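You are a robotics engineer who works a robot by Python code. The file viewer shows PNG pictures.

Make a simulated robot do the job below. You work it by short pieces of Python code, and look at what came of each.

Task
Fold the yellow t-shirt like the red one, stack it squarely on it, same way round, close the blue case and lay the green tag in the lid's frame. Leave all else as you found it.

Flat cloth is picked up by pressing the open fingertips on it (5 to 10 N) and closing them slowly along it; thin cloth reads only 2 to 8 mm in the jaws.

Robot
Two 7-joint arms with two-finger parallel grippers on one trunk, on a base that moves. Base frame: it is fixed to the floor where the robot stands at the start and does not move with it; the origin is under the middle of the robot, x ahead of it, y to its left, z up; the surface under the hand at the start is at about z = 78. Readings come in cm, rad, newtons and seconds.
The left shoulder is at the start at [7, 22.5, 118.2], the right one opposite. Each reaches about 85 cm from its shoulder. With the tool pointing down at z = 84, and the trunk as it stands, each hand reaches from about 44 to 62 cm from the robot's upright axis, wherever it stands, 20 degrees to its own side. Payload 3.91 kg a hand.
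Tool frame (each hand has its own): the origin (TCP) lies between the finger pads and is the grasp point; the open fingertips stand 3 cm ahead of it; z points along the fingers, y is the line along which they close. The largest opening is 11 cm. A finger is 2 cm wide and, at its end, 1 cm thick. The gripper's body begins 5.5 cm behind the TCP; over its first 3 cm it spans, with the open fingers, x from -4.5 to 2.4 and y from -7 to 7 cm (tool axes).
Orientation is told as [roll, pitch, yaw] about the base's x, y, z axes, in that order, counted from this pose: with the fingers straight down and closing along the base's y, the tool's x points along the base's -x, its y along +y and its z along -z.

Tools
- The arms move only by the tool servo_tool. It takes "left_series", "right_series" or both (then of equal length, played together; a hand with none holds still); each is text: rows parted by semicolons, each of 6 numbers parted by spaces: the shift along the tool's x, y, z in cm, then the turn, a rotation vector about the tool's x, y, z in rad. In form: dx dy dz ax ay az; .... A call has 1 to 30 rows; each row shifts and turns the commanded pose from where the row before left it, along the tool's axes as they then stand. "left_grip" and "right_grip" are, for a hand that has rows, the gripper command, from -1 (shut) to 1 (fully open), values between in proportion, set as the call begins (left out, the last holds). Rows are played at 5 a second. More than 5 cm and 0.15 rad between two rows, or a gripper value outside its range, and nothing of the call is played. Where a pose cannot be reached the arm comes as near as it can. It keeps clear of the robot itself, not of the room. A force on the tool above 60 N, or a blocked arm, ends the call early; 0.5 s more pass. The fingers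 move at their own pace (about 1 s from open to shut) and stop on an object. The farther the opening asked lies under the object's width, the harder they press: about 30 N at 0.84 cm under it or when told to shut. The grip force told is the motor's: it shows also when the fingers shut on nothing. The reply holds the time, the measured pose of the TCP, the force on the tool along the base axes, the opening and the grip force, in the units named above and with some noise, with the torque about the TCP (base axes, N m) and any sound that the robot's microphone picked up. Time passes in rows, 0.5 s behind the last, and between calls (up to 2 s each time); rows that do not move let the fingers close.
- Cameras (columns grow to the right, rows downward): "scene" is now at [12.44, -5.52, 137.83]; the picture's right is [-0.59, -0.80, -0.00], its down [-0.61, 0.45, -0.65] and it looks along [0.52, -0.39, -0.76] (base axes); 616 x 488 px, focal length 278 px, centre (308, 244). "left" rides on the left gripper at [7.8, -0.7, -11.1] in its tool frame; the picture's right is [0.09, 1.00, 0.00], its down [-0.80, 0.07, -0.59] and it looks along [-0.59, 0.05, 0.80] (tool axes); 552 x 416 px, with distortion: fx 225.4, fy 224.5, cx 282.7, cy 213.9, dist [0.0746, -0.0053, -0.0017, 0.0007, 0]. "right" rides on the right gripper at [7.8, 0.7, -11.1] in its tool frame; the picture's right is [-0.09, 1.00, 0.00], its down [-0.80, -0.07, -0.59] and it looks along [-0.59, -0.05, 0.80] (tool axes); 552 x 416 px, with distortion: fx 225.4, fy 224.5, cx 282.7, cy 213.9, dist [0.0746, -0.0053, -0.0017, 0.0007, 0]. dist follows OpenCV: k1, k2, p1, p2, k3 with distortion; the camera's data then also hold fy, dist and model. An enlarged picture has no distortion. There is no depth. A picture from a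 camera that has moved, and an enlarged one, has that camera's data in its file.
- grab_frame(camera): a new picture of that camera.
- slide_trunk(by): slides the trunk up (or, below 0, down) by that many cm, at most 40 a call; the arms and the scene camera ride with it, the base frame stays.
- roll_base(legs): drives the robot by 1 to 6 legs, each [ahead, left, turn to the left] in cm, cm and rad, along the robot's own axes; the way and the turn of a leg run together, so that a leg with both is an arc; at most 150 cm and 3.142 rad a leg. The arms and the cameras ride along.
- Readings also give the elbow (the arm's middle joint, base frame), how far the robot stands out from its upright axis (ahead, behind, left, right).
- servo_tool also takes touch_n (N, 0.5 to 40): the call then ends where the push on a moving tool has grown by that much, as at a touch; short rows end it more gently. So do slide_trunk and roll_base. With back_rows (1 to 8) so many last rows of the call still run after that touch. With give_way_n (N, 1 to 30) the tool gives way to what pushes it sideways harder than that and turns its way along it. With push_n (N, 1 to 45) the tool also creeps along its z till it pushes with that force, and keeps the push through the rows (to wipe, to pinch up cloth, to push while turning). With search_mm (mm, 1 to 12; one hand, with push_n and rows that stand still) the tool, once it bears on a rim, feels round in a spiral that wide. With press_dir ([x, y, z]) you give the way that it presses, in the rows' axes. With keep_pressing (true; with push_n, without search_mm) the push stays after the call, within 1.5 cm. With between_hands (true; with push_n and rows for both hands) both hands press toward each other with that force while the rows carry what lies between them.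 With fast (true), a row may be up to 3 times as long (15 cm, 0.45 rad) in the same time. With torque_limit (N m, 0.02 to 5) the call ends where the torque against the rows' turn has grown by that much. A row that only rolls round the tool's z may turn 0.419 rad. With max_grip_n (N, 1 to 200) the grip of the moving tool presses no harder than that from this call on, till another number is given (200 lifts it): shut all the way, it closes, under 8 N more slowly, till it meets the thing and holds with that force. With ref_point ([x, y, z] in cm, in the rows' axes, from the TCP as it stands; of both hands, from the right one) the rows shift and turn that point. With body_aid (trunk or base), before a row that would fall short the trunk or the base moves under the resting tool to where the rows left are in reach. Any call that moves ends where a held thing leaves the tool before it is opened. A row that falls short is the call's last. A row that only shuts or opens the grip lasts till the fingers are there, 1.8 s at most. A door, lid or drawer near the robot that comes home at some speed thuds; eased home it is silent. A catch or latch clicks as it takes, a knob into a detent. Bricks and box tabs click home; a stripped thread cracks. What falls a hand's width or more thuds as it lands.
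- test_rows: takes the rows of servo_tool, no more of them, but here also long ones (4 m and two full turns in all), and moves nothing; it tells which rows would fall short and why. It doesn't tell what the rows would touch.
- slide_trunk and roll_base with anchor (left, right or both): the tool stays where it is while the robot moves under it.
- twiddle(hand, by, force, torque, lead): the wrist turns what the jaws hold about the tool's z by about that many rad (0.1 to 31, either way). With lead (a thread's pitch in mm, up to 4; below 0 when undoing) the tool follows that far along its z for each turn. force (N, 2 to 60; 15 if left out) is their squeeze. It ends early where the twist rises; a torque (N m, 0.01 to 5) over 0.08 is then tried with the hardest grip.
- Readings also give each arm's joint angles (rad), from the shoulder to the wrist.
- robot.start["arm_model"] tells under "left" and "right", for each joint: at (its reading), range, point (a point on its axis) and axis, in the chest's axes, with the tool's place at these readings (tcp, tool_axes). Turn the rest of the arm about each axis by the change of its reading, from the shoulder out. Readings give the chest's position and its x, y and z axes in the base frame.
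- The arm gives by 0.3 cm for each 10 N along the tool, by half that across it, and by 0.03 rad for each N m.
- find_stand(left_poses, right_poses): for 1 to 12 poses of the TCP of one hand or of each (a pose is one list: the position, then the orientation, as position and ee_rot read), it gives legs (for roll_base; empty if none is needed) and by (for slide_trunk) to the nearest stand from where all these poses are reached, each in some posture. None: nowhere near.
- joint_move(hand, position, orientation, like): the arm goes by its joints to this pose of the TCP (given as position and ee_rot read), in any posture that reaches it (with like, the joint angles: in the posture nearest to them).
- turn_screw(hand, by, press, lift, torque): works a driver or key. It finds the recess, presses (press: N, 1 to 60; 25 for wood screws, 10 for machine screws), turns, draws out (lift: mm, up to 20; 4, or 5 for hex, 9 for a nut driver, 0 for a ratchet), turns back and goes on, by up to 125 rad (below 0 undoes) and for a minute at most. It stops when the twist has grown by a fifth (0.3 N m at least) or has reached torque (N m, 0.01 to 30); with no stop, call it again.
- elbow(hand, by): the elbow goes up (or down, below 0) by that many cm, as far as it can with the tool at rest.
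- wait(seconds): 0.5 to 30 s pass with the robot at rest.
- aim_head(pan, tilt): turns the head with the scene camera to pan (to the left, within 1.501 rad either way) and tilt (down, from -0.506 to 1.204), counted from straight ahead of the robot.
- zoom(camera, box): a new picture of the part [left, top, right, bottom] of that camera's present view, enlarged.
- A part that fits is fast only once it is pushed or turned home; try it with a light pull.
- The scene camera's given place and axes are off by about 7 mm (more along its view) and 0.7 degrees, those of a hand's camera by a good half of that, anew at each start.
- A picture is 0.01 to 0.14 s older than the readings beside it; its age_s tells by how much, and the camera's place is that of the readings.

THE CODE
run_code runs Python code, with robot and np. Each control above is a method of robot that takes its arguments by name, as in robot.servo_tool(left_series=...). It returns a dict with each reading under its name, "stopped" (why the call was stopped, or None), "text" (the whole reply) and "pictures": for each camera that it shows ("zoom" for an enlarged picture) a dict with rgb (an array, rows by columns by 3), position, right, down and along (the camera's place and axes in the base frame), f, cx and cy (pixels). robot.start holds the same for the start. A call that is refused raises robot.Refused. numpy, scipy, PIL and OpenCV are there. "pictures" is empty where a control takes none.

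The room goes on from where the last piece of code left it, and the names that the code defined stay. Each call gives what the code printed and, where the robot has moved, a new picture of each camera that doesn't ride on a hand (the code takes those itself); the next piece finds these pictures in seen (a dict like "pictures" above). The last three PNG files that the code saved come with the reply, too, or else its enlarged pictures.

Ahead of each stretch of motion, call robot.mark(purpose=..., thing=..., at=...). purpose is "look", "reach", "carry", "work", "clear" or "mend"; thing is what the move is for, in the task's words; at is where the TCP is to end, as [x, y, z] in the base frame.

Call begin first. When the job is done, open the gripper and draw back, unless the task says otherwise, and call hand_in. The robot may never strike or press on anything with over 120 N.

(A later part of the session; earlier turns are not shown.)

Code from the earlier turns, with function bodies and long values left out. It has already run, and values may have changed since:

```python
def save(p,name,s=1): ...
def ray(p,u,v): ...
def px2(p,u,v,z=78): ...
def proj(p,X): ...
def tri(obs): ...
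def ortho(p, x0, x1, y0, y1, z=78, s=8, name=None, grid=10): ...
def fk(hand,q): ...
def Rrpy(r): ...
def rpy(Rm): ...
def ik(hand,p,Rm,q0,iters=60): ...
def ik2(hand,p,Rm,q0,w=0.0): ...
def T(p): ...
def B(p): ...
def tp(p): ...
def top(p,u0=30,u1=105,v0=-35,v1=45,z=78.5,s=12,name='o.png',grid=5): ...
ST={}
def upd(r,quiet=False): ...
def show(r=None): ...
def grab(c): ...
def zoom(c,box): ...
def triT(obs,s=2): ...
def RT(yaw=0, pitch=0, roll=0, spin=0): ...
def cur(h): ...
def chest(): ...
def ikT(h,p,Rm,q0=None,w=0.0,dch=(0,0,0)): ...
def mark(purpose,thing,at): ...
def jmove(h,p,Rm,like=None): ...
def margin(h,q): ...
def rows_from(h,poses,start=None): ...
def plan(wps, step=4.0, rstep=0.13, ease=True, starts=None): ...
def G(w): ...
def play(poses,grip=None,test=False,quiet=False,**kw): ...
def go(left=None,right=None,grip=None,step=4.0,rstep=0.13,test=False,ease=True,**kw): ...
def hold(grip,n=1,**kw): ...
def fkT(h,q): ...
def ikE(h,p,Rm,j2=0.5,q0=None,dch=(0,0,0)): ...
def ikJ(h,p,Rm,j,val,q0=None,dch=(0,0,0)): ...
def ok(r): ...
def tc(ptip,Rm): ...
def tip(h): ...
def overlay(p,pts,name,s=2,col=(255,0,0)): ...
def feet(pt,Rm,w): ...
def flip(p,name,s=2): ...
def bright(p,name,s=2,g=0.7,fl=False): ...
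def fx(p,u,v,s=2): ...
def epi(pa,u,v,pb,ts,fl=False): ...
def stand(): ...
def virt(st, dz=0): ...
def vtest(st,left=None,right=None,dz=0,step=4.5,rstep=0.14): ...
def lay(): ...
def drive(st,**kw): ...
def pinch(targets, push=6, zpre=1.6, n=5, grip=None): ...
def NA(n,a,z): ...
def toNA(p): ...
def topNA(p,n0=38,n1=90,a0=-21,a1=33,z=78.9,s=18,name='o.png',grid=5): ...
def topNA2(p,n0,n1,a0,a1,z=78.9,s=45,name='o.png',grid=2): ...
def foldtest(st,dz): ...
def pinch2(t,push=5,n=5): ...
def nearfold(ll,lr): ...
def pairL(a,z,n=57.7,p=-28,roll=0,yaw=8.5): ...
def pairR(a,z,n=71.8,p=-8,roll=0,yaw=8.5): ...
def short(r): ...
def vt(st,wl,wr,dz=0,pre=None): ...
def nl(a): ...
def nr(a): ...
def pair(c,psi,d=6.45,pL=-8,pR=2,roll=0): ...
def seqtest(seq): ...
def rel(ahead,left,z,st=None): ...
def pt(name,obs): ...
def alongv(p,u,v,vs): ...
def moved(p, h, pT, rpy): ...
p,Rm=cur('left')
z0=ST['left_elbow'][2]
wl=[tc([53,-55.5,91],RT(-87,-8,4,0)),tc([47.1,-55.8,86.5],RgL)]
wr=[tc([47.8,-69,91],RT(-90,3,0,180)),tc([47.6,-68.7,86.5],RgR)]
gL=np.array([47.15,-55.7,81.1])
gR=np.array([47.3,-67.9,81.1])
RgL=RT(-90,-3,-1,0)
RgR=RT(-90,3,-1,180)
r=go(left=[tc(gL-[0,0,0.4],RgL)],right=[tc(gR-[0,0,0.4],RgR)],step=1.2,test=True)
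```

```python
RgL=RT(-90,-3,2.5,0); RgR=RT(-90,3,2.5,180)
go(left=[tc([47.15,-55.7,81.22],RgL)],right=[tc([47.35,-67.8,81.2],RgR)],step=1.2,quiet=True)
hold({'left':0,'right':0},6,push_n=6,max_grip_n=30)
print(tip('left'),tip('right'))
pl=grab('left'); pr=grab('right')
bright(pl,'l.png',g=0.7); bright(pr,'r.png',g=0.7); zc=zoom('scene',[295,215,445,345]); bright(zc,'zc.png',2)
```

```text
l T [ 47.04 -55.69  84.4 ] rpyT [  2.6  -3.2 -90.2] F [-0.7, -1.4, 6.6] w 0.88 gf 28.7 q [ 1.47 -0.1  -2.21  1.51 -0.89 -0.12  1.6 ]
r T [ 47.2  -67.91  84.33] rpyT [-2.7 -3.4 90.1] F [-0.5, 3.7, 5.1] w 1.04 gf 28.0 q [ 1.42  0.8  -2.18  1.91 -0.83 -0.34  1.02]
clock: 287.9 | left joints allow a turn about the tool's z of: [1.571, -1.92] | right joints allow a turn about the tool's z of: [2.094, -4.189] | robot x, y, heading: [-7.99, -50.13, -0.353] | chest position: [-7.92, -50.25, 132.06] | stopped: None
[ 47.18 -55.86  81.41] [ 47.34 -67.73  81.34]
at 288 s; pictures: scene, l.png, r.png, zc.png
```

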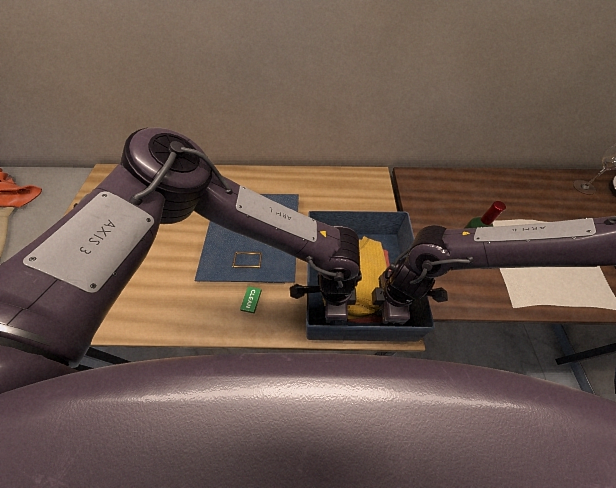

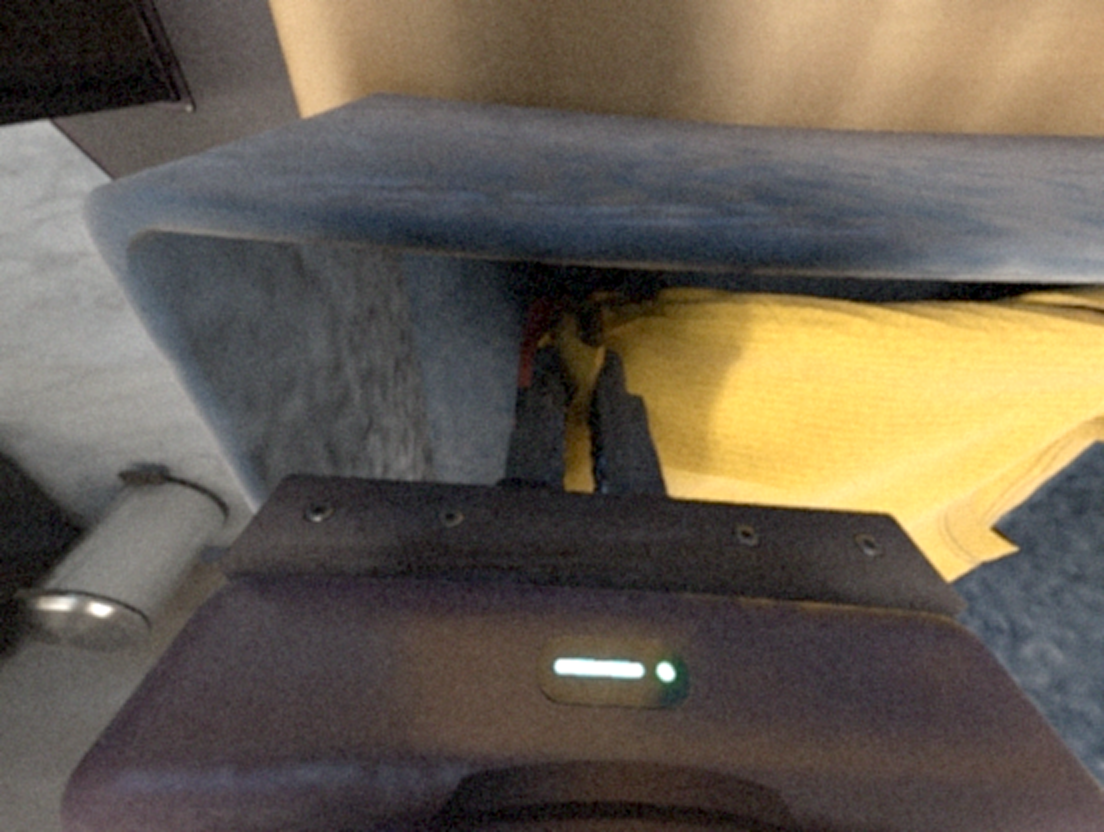

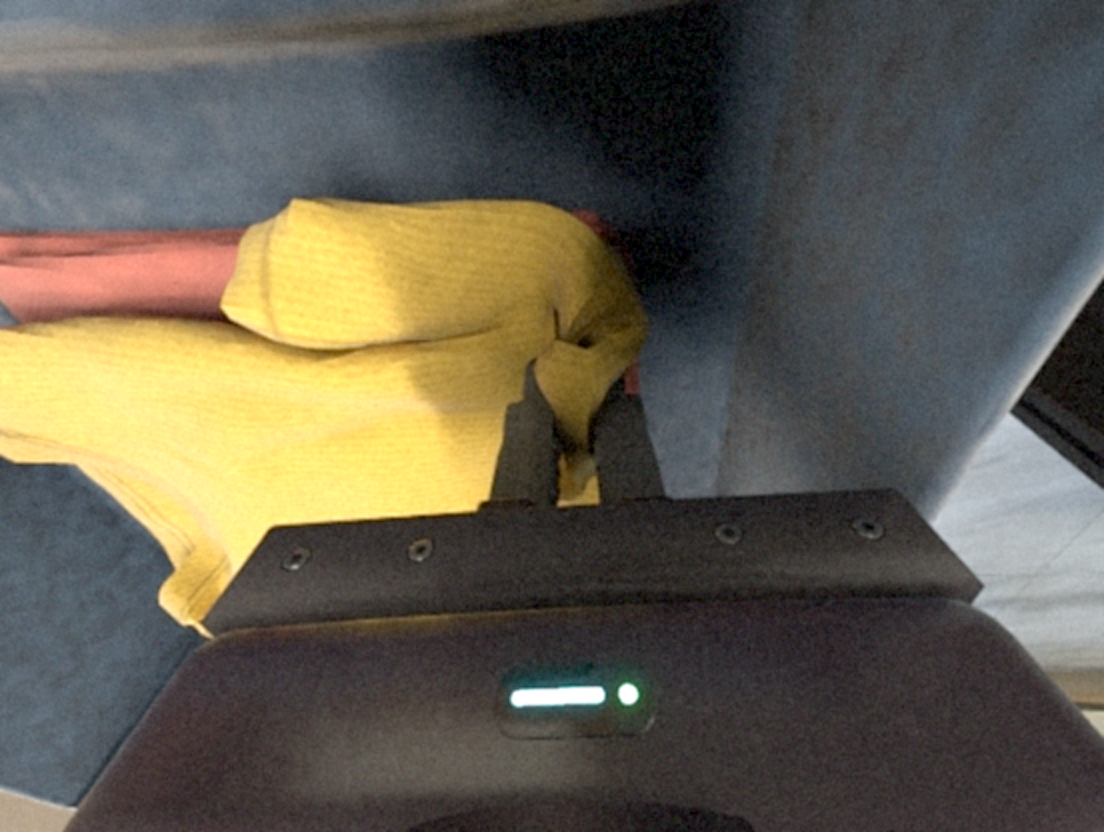

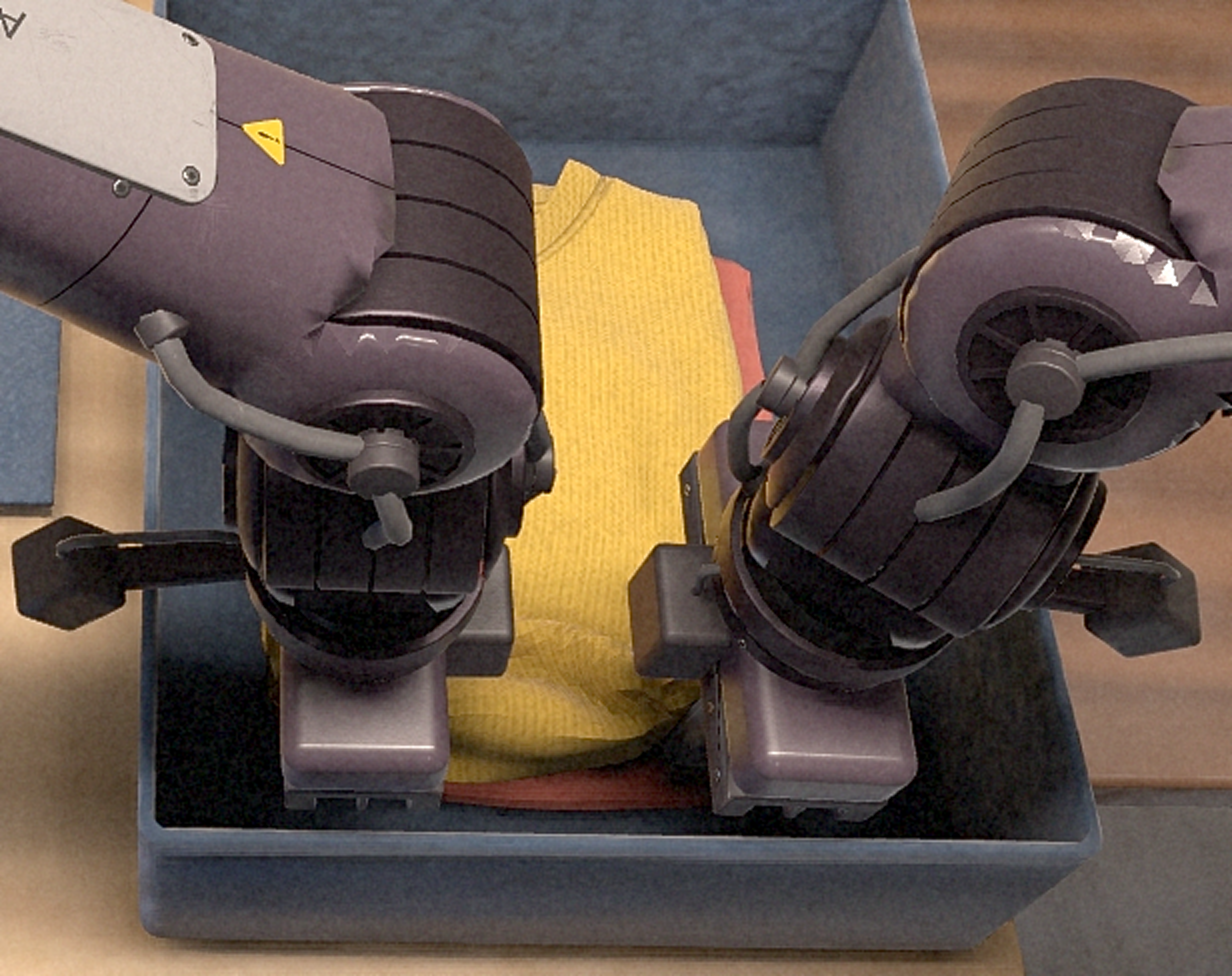

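```python
pt('r collar',[(pl,1018,548),(zc,570,160)])
print('r shoulder',T(px2(zc,698/2,203/2,82)),'collar',T(px2(zc,570/2,160/2,82)))
print('hem R',T(px2(pr,293/2,199/2,81)),T(px2(pr,222/2,308/2,81.5)))
zr=zoom('right',[215,80,355,260]); bright(zr,'zr.png',2,g=0.7); zl=zoom('left',[230,120,350,260]); bright(zl,'zl.png',2,g=0.5); zs=zoom('scene',[335,285,400,335]); bright(zs,'zs.png',2)
```

```text
r collar [ 70.85 -65.48  81.3 ] [0.03, 0.03]
r shoulder [ 68.39 -70.15  82.  ] collar [ 70.35 -65.34  82.  ]
hem R [ 54.62 -73.51  81.  ] [ 58.14 -70.66  81.5 ]
at 288 s; pictures: zr.png, zl.png, zs.png
```

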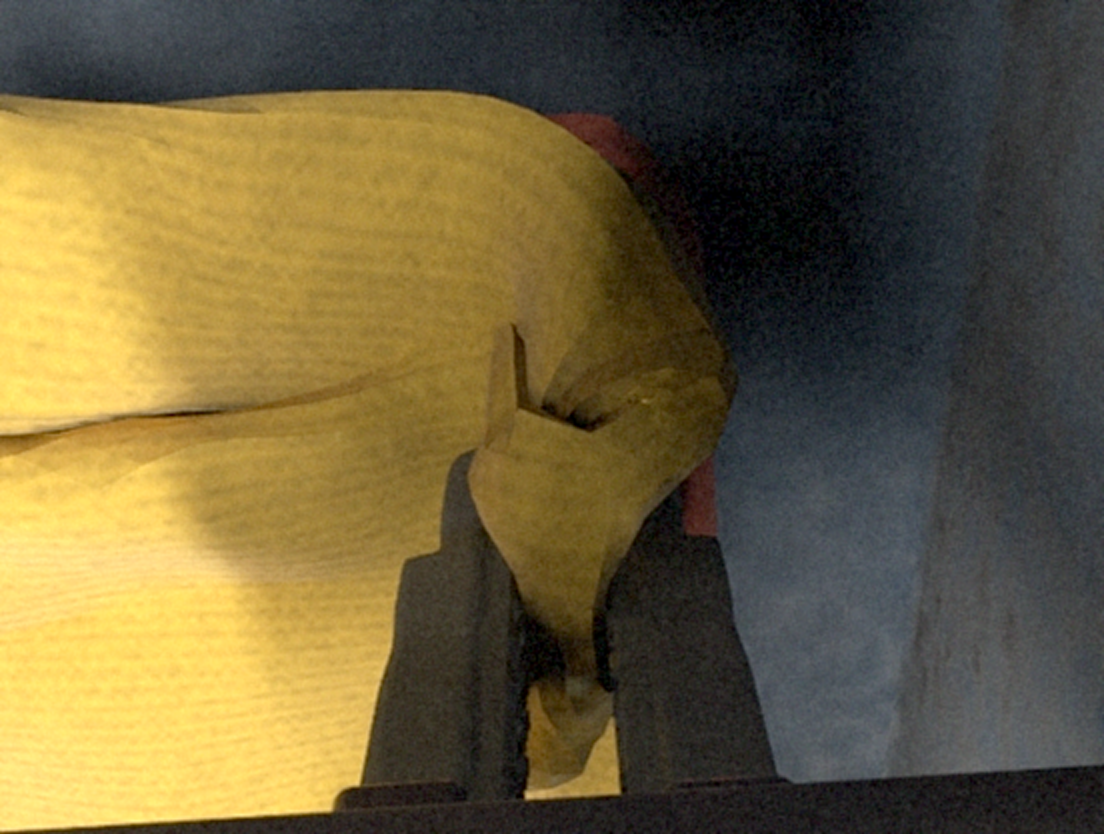

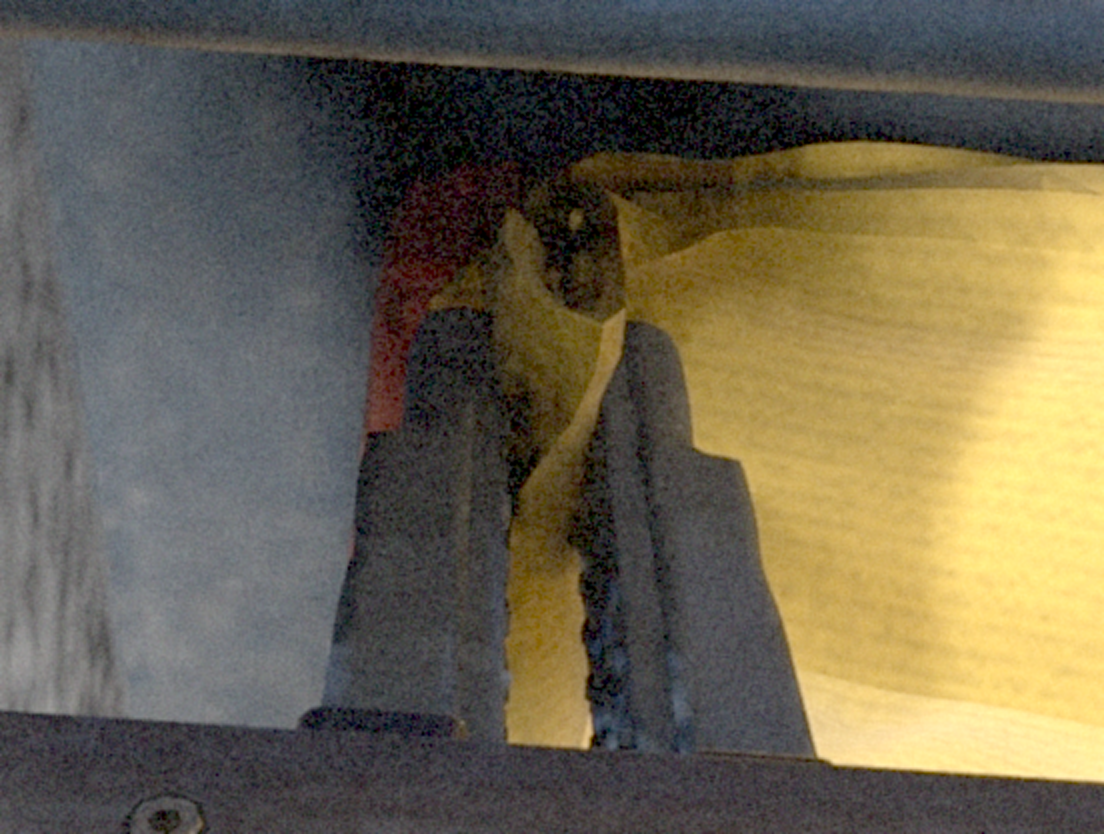

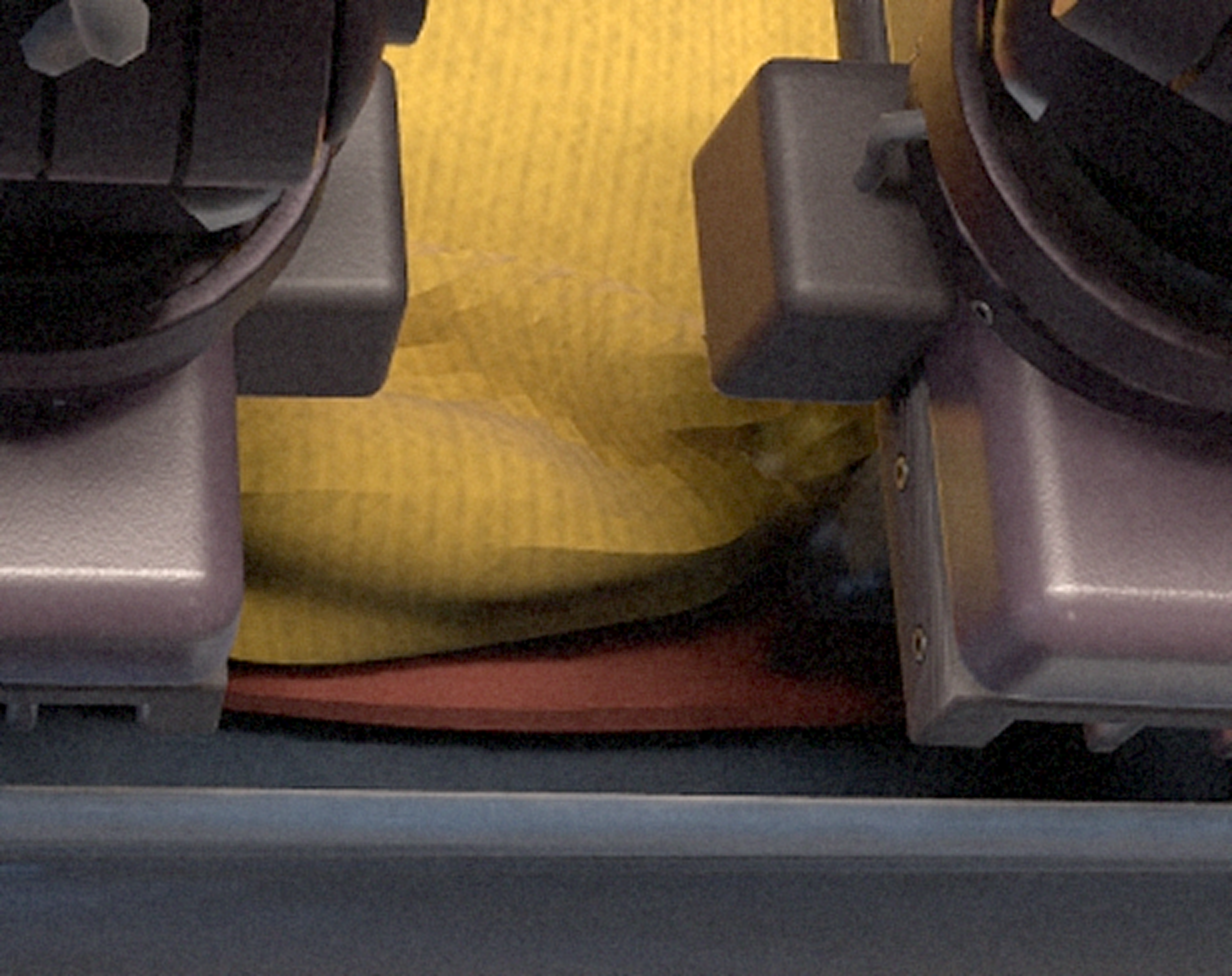

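```python
mark('mend','yellow t-shirt',[50,-55.8,84.5])
hold({'left':7.0,'right':7.0},2)
RgL=RT(-90,-3,0,0); RgR=RT(-90,3,0,180)
go(left=[tc([47.3,-55.8,84.5],RgL),tc([49.5,-55.8,87.5],RgL)],right=[tc([47.4,-67.8,84.5],RgR),tc([49.5,-67.9,87.5],RgR)],step=2)
pl=grab('left'); pr=grab('right')
bright(pl,'l.png',g=0.7); bright(pr,'r.png',g=0.7); zc=zoom('scene',[295,215,445,345]); bright(zc,'zc.png',2)
```

```text
l T [ 47.08 -55.76  84.54] rpyT [  2.3  -3.2 -90. ] F [-2.2, -0.2, 1.3] w 6.94 gf 0.1 q [ 1.47 -0.1  -2.2   1.51 -0.89 -0.11  1.6 ]
r T [ 47.21 -67.88  84.45] rpyT [-2.5 -3.6 90.1] F [-0.6, 0.3, 0.9] w 6.99 gf 0.0 q [ 1.42  0.81 -2.17  1.92 -0.84 -0.33  1.02]
clock: 290.4 | left joints allow a turn about the tool's z of: [1.571, -1.92] | right joints allow a turn about the tool's z of: [2.094, -4.189] | robot x, y, heading: [-7.99, -50.13, -0.353] | chest position: [-7.85, -50.32, 132.06] | stopped: None
l T [ 49.35 -55.4   90.11] rpyT [  0.4  -3.1 -90.2] F [-0.4, -1.4, -0.2] w 6.97 gf 0.1 q [ 1.58 -0.04 -2.11  1.57 -0.98 -0.    1.58]
r T [ 49.49 -68.13  90.07] rpyT [ 0.  -2.8 89.9] F [-0.6, 1.9, 0.6] w 6.99 gf 0.0 q [ 1.54  0.83 -2.09  1.95 -1.02 -0.19  1.08]
clock: 292.6 | left joints allow a turn about the tool's z of: [2.269, -1.745] | right joints allow a turn about the tool's z of: [1.92, -4.189] | robot x, y, heading: [-7.99, -50.13, -0.353] | chest position: [-7.8, -50.34, 132.06] | stopped: None
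at 293 s; pictures: scene, l.png, r.png, zc.png
```

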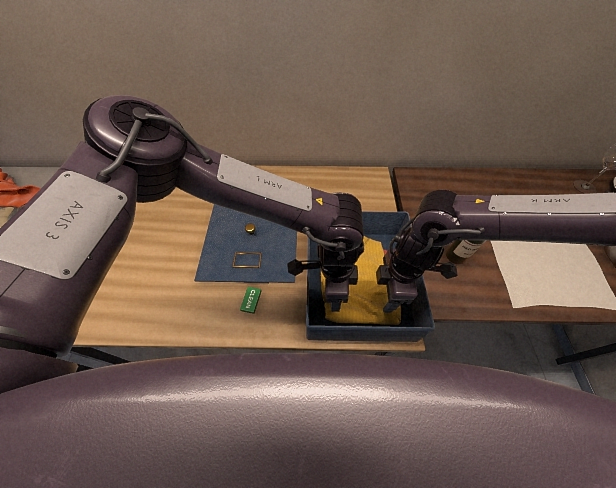

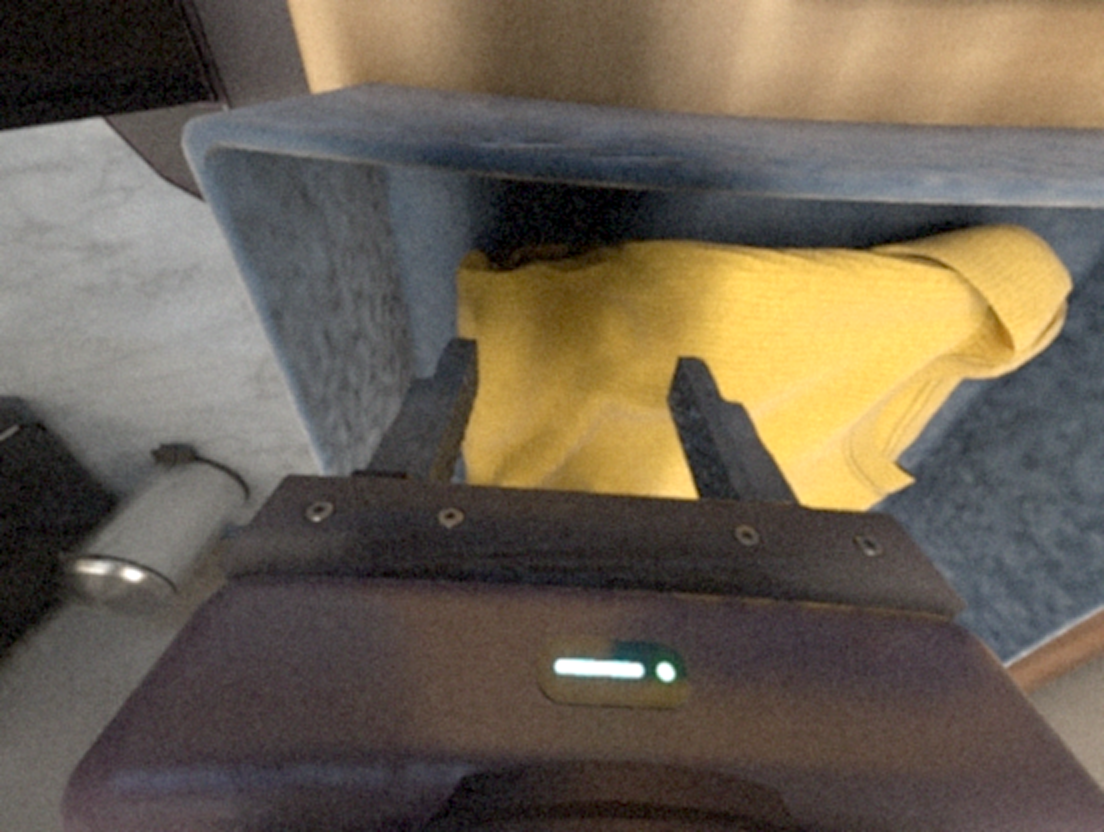

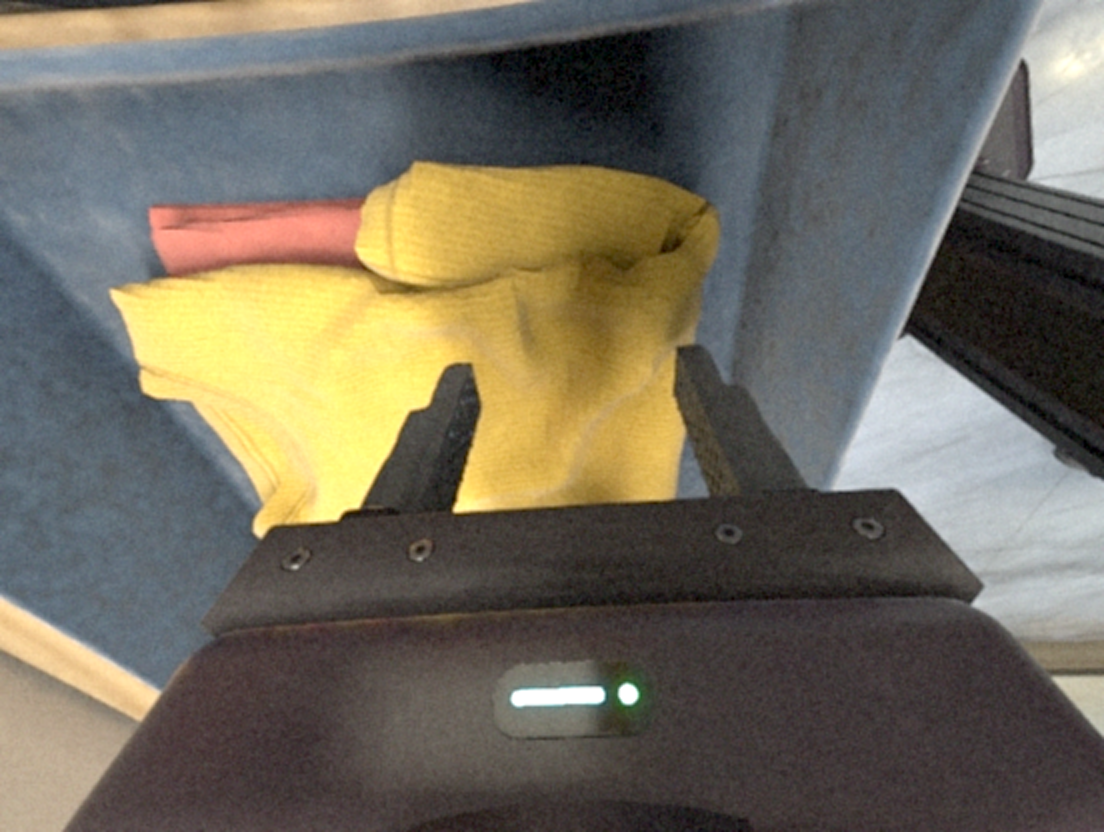

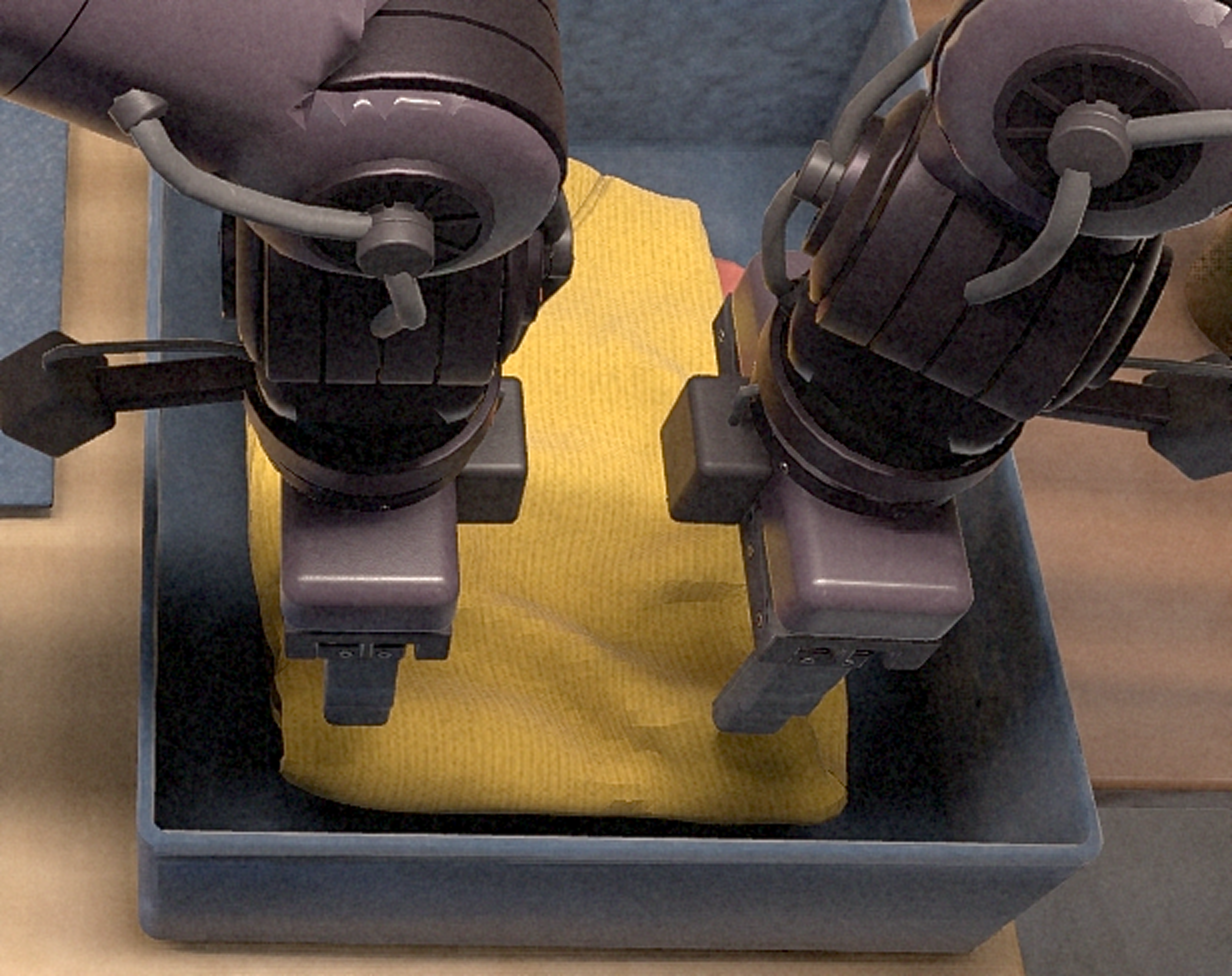

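```python
top(pl,38,76,-80,-45,82,24,'tl.png'); top(pr,38,76,-80,-45,82,24,'tr.png')
pt('r collar',[(pl,914,480),(pr,140,385)]); pt('l collar',[(pl,992,378),(pr,255,528)]); pt('r shoulder',[(pr,110,291),(zc,697,203)]); pt('fold R',[(pr,715,215),(zc,843,812)]); pt('fold L',[(pl,459,270),(zc,281,772)])
zl=zoom('left',[410,100,552,240]); bright(zl,'zl.png',2,g=1)
```

```text
r collar [ 70.68 -65.24  81.51] [0.06, 0.06]
l collar [ 68.06 -56.93  83.77] [0.22, 0.22]
r shoulder [ 68.26 -70.03  82.  ] [0.16, 0.16]
fold R [ 44.02 -71.48  83.61] [0.09, 0.09]
fold L [ 45.08 -53.49  83.95] [0.14, 0.14]
at 293 s; pictures: tl.png, tr.png, zl.png
```

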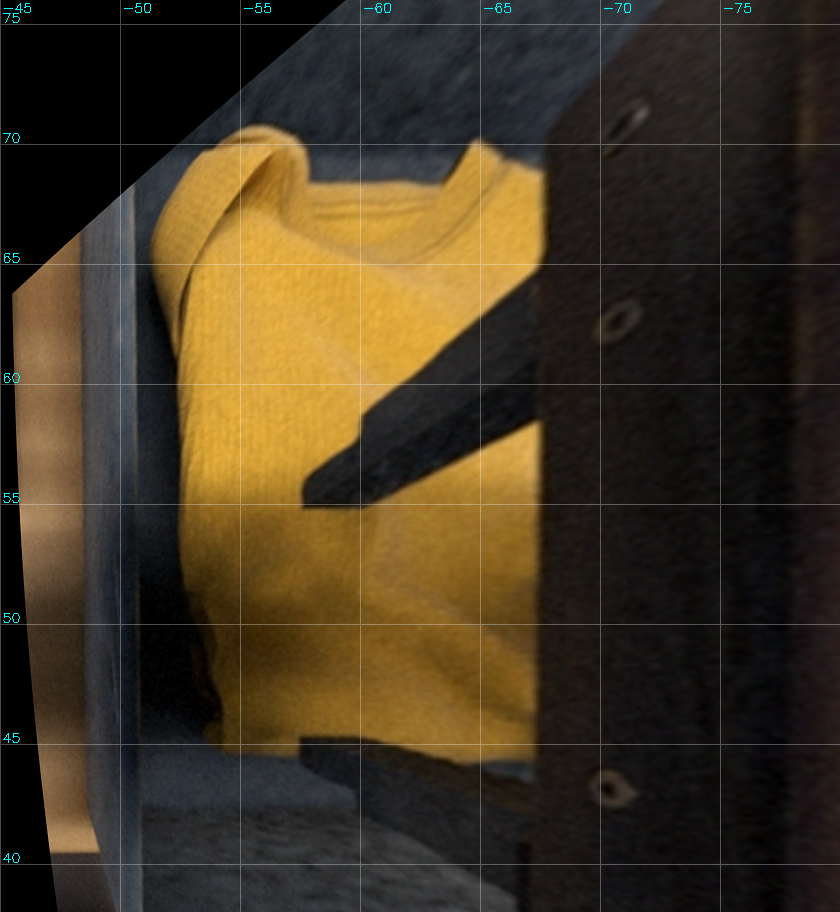

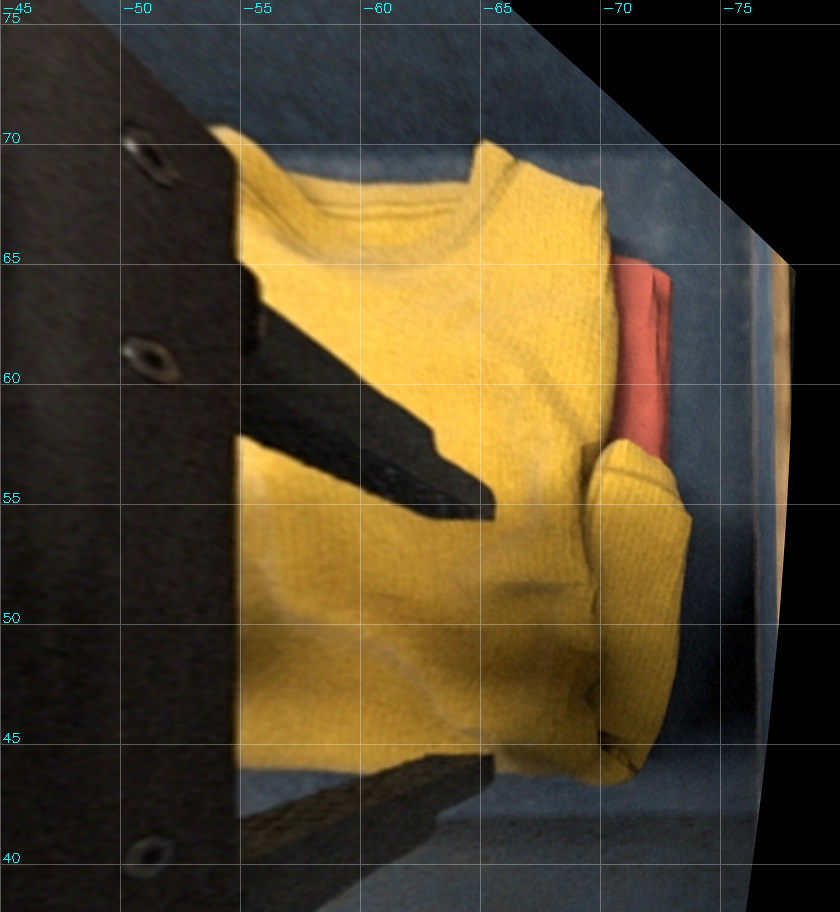

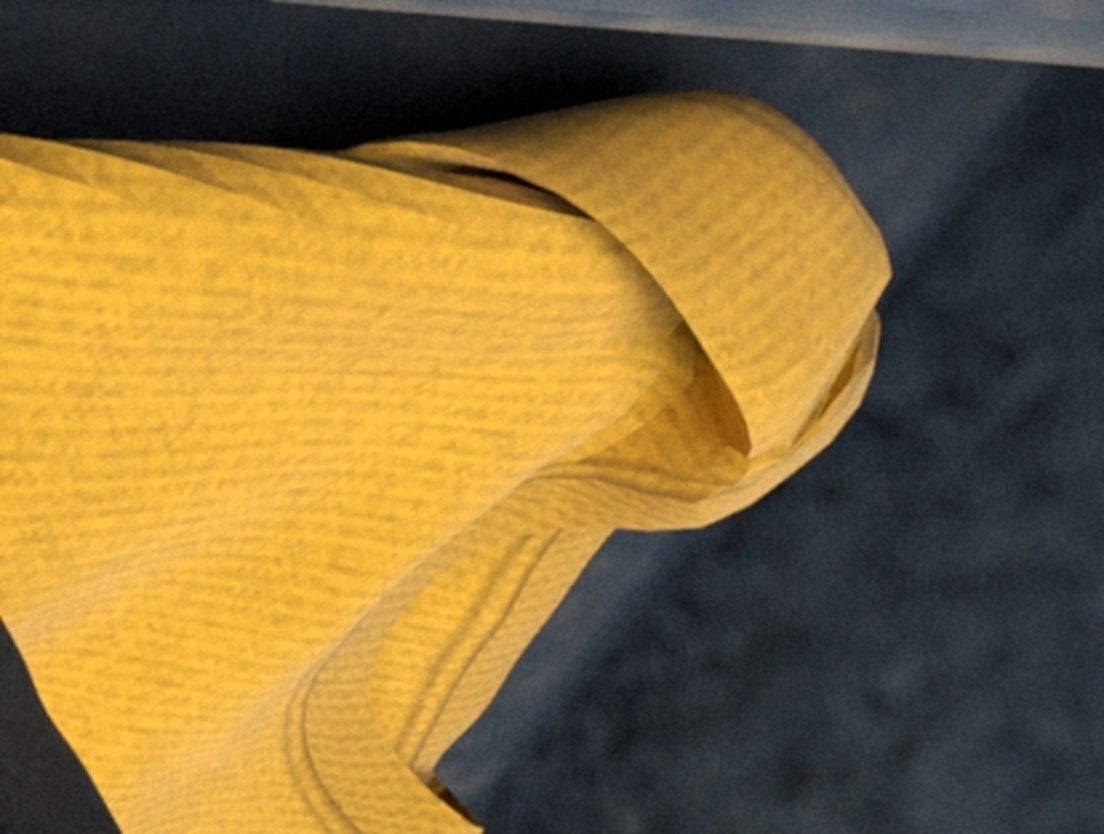

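```python
RgL=RT(-90,-3,2,0); RgR=RT(-90,3,2,180)
gL=np.array([48.6,-55.5,81.2]); gR=np.array([48.6,-67.5,81.2])
wl=[tc(gL+[0,0,3.5],RgL),tc(gL+[0,0,0.3],RgL)]; wr=[tc(gR+[0,0,3.5],RgR),tc(gR+[0,0,0.3],RgR)]
r=go(left=wl,right=wr,step=1.3,test=True)
if ok(r):
    go(left=wl,right=wr,grip={'left':4.2,'right':4.2},step=1.3)
    upd(robot.servo_tool(left_series='0 0 0 0 0 0; 0 0 0 0 0 0',right_series='0 0 0 0 0 0; 0 0 0 0 0 0',push_n=7))
    hold({'left':0,'right':0},5,push_n=7,max_grip_n=30)
    print(tip('left'),tip('right'))
    pl=grab('left'); pr=grab('right')
    bright(pl,'l.png',g=0.6); bright(pr,'r.png',g=0.7); zc=zoom('scene',[295,215,445,345]); bright(zc,'zc.png',2)
```

```text
6 rows: every row is in reach
l T [ 48.53 -55.4   84.58] rpyT [  1.5  -2.9 -89.8] F [-1.2, -1.1, 4.2] w 4.16 gf 0.2 q [ 1.45 -0.08 -2.18  1.46 -0.91 -0.09  1.54]
r T [ 48.44 -67.56  84.57] rpyT [-2.  -2.9 90.1] F [-0.7, 1.1, 3.1] w 4.21 gf 0.1 q [ 1.42  0.77 -2.16  1.87 -0.86 -0.3   1.03]
clock: 294.2 | left joints allow a turn about the tool's z of: [4.887, -1.92] | right joints allow a turn about the tool's z of: [2.094, -4.189] | robot x, y, heading: [-7.99, -50.13, -0.353] | chest position: [-7.83, -50.29, 132.34] | stopped: None
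l T [ 48.53 -55.4   84.54] rpyT [  1.6  -2.9 -89.8] F [-0.9, -0.8, 4.7] w 4.16 gf 0.4 q [ 1.45 -0.08 -2.18  1.46 -0.91 -0.09  1.54]
r T [ 48.47 -67.6   84.49] rpyT [-2.  -2.9 90. ] F [-1.4, 1.2, 4.4] w 4.21 gf 0.1 q [ 1.42  0.77 -2.16  1.86 -0.86 -0.3   1.03]
clock: 294.8 | left joints allow a turn about the tool's z of: [4.887, -1.92] | right joints allow a turn about the tool's z of: [2.094, -4.189] | robot x, y, heading: [-7.99, -50.13, -0.353] | chest position: [-7.88, -50.28, 132.32] | stopped: None
l T [ 48.57 -55.44  84.45] rpyT [  1.8  -2.8 -90.1] F [-0.1, -0.9, 7.1] w 0.6 gf 19.9 q [ 1.44 -0.09 -2.18  1.45 -0.91 -0.09  1.54]
r T [ 48.55 -67.56  84.37] rpyT [-1.9 -2.8 90.1] F [-0.8, 0.3, 6.7] w 0.49 gf 7.6 q [ 1.42  0.76 -2.15  1.85 -0.86 -0.3   1.03]
clock: 300.8 | left joints allow a turn about the tool's z of: [4.887, -1.92] | right joints allow a turn about the tool's z of: [2.094, -4.189] | robot x, y, heading: [-7.99, -50.13, -0.353] | chest position: [-7.91, -50.26, 132.31] | stopped: None
[ 48.66 -55.59  81.46] [ 48.65 -67.42  81.38]
at 301 s; pictures: scene, l.png, r.png, zc.png
```

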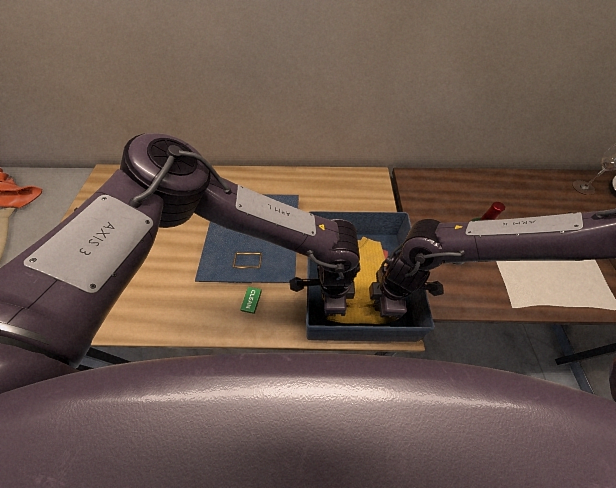

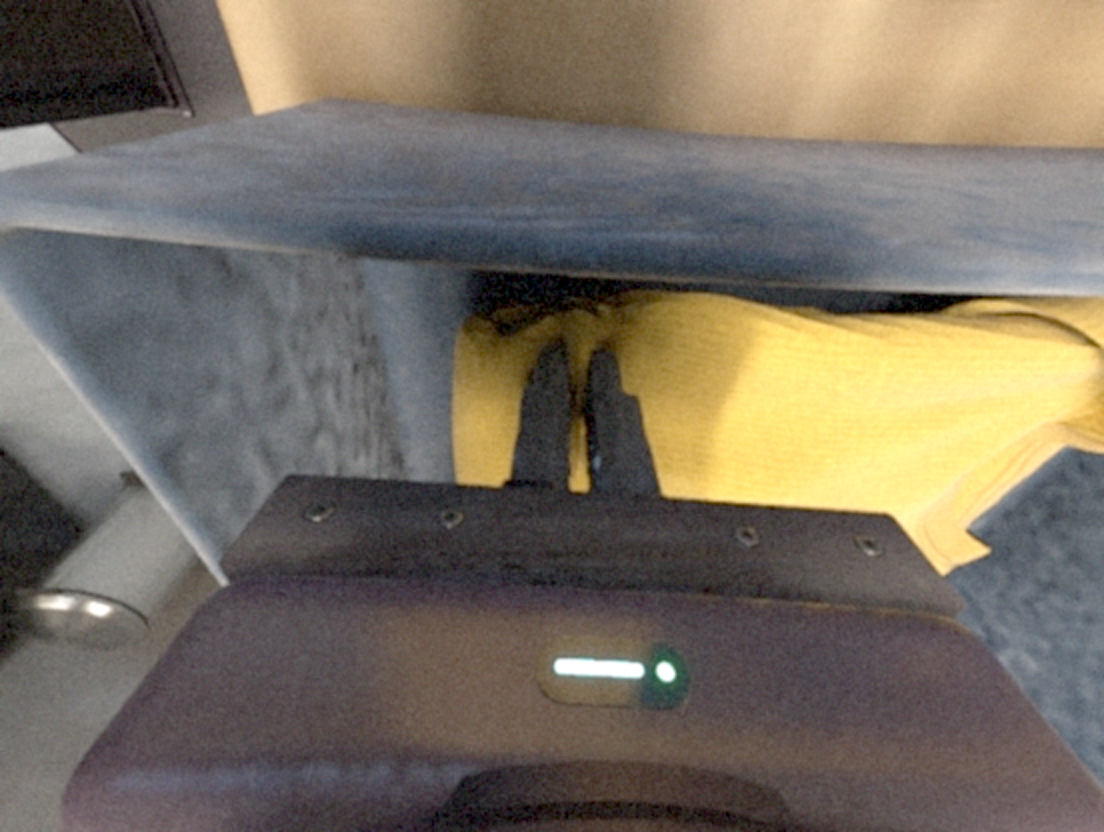

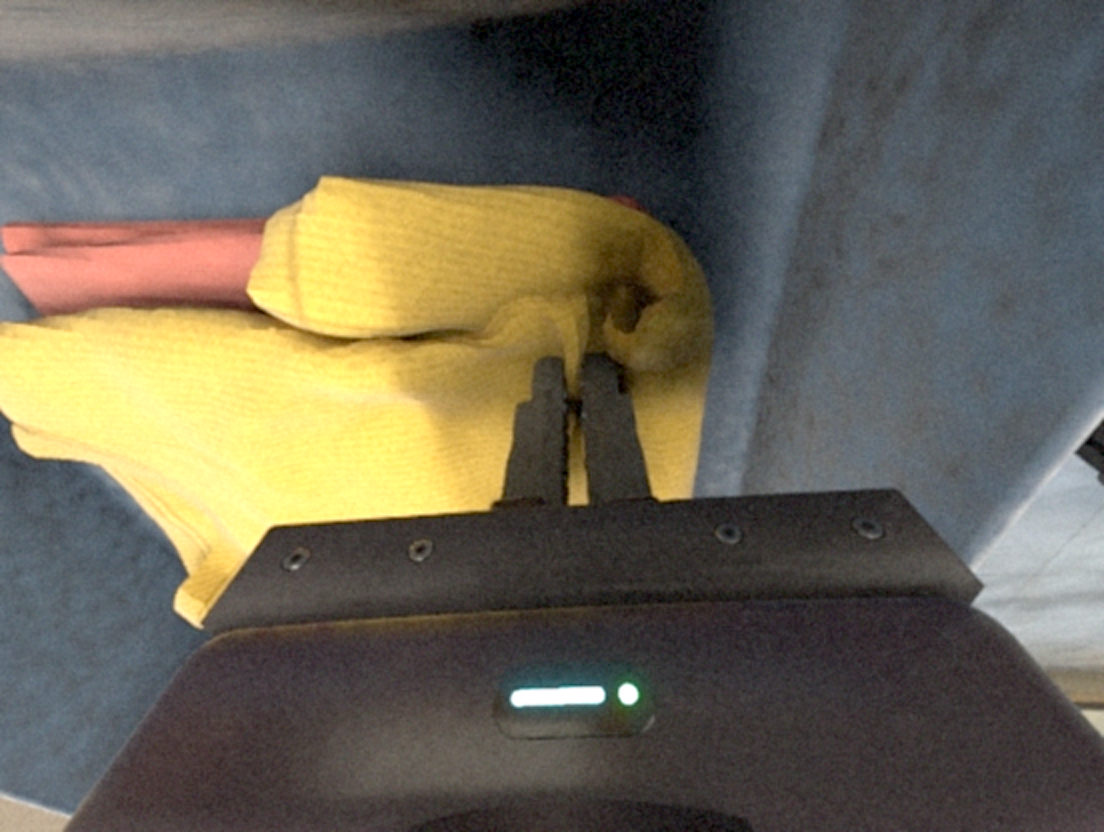

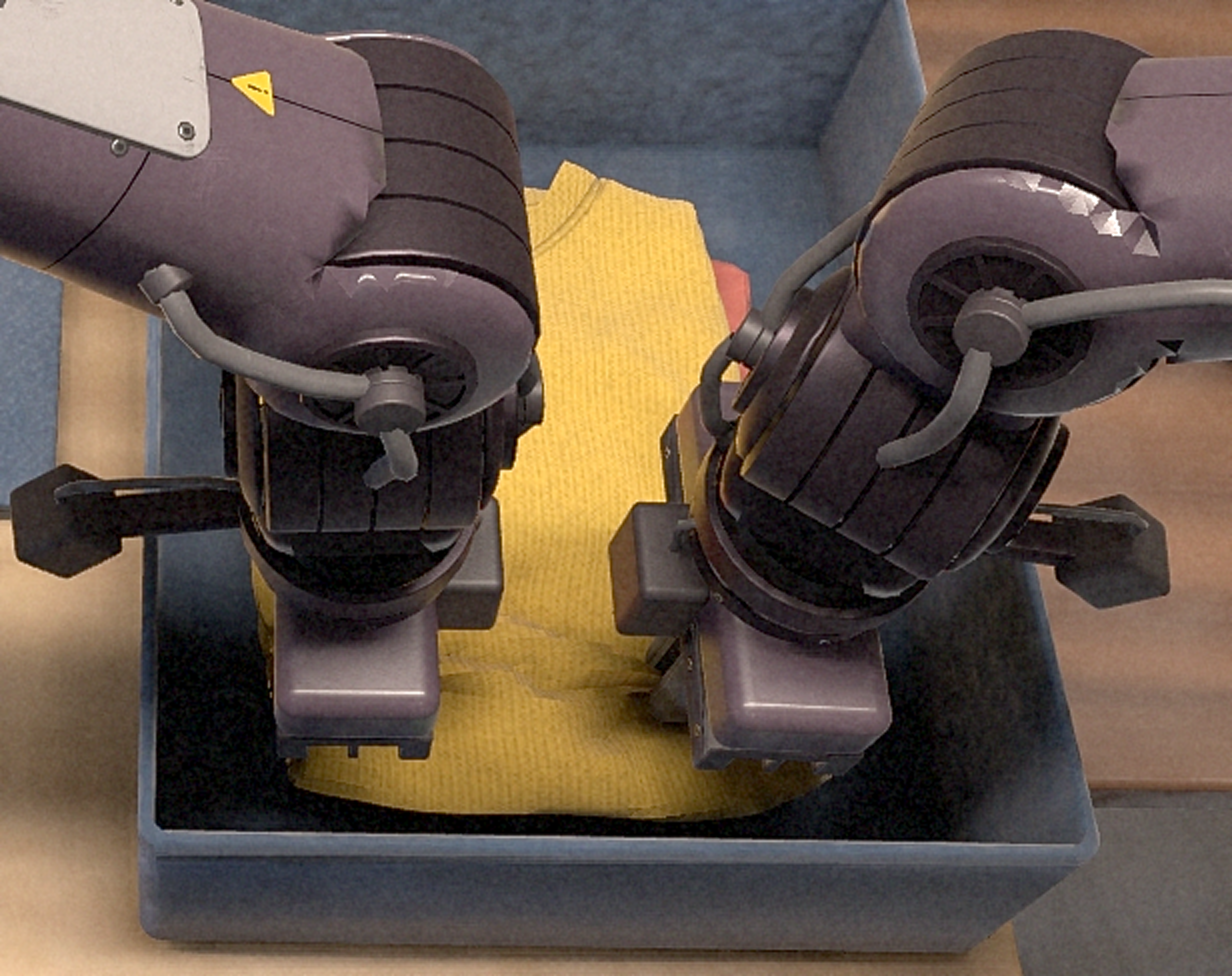

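```python
D=5.95
P=[pair([u,v,z],-90,D,-4,4,ro) for u,v,z,ro in [(49.0,-61.5,84,1),(50.6,-61.6,88.5,0),(54.8,-61.8,95,0)]]
wl=[p[0] for p in P]; wr=[p[1] for p in P]
r=go(left=wl,right=wr,step=1.8,test=True)
if ok(r):
    go(left=wl,right=wr,step=1.8)
    pl=grab('left'); pr=grab('right')
    bright(pl,'l.png',g=0.8); bright(pr,'r.png',g=0.8); zc=zoom('scene',[295,205,445,345]); bright(zc,'zc.png',2)
```

```text
10 rows: every row is in reach
l T [ 54.8  -55.56  97.75] rpyT [ -0.1  -4.  -89.9] F [-0.6, -1.6, 0.3] w 0.57 gf 19.8 q [ 1.72  0.01 -2.    1.51 -1.07  0.18  1.5 ]
r T [ 54.79 -68.    97.73] rpyT [-0.1 -4.  89.9] F [1.3, 0.4, 0.0] w 0.42 gf 4.7 q [ 1.72  0.82 -2.02  1.91 -1.16  0.02  1.08]
clock: 303.3 | left joints allow a turn about the tool's z of: [2.967, -1.745] | right joints allow a turn about the tool's z of: [1.92, -4.189] | robot x, y, heading: [-7.99, -50.13, -0.353] | chest position: [-7.75, -50.35, 131.71] | stopped: None
at 304 s; pictures: scene, l.png, r.png, zc.png
```

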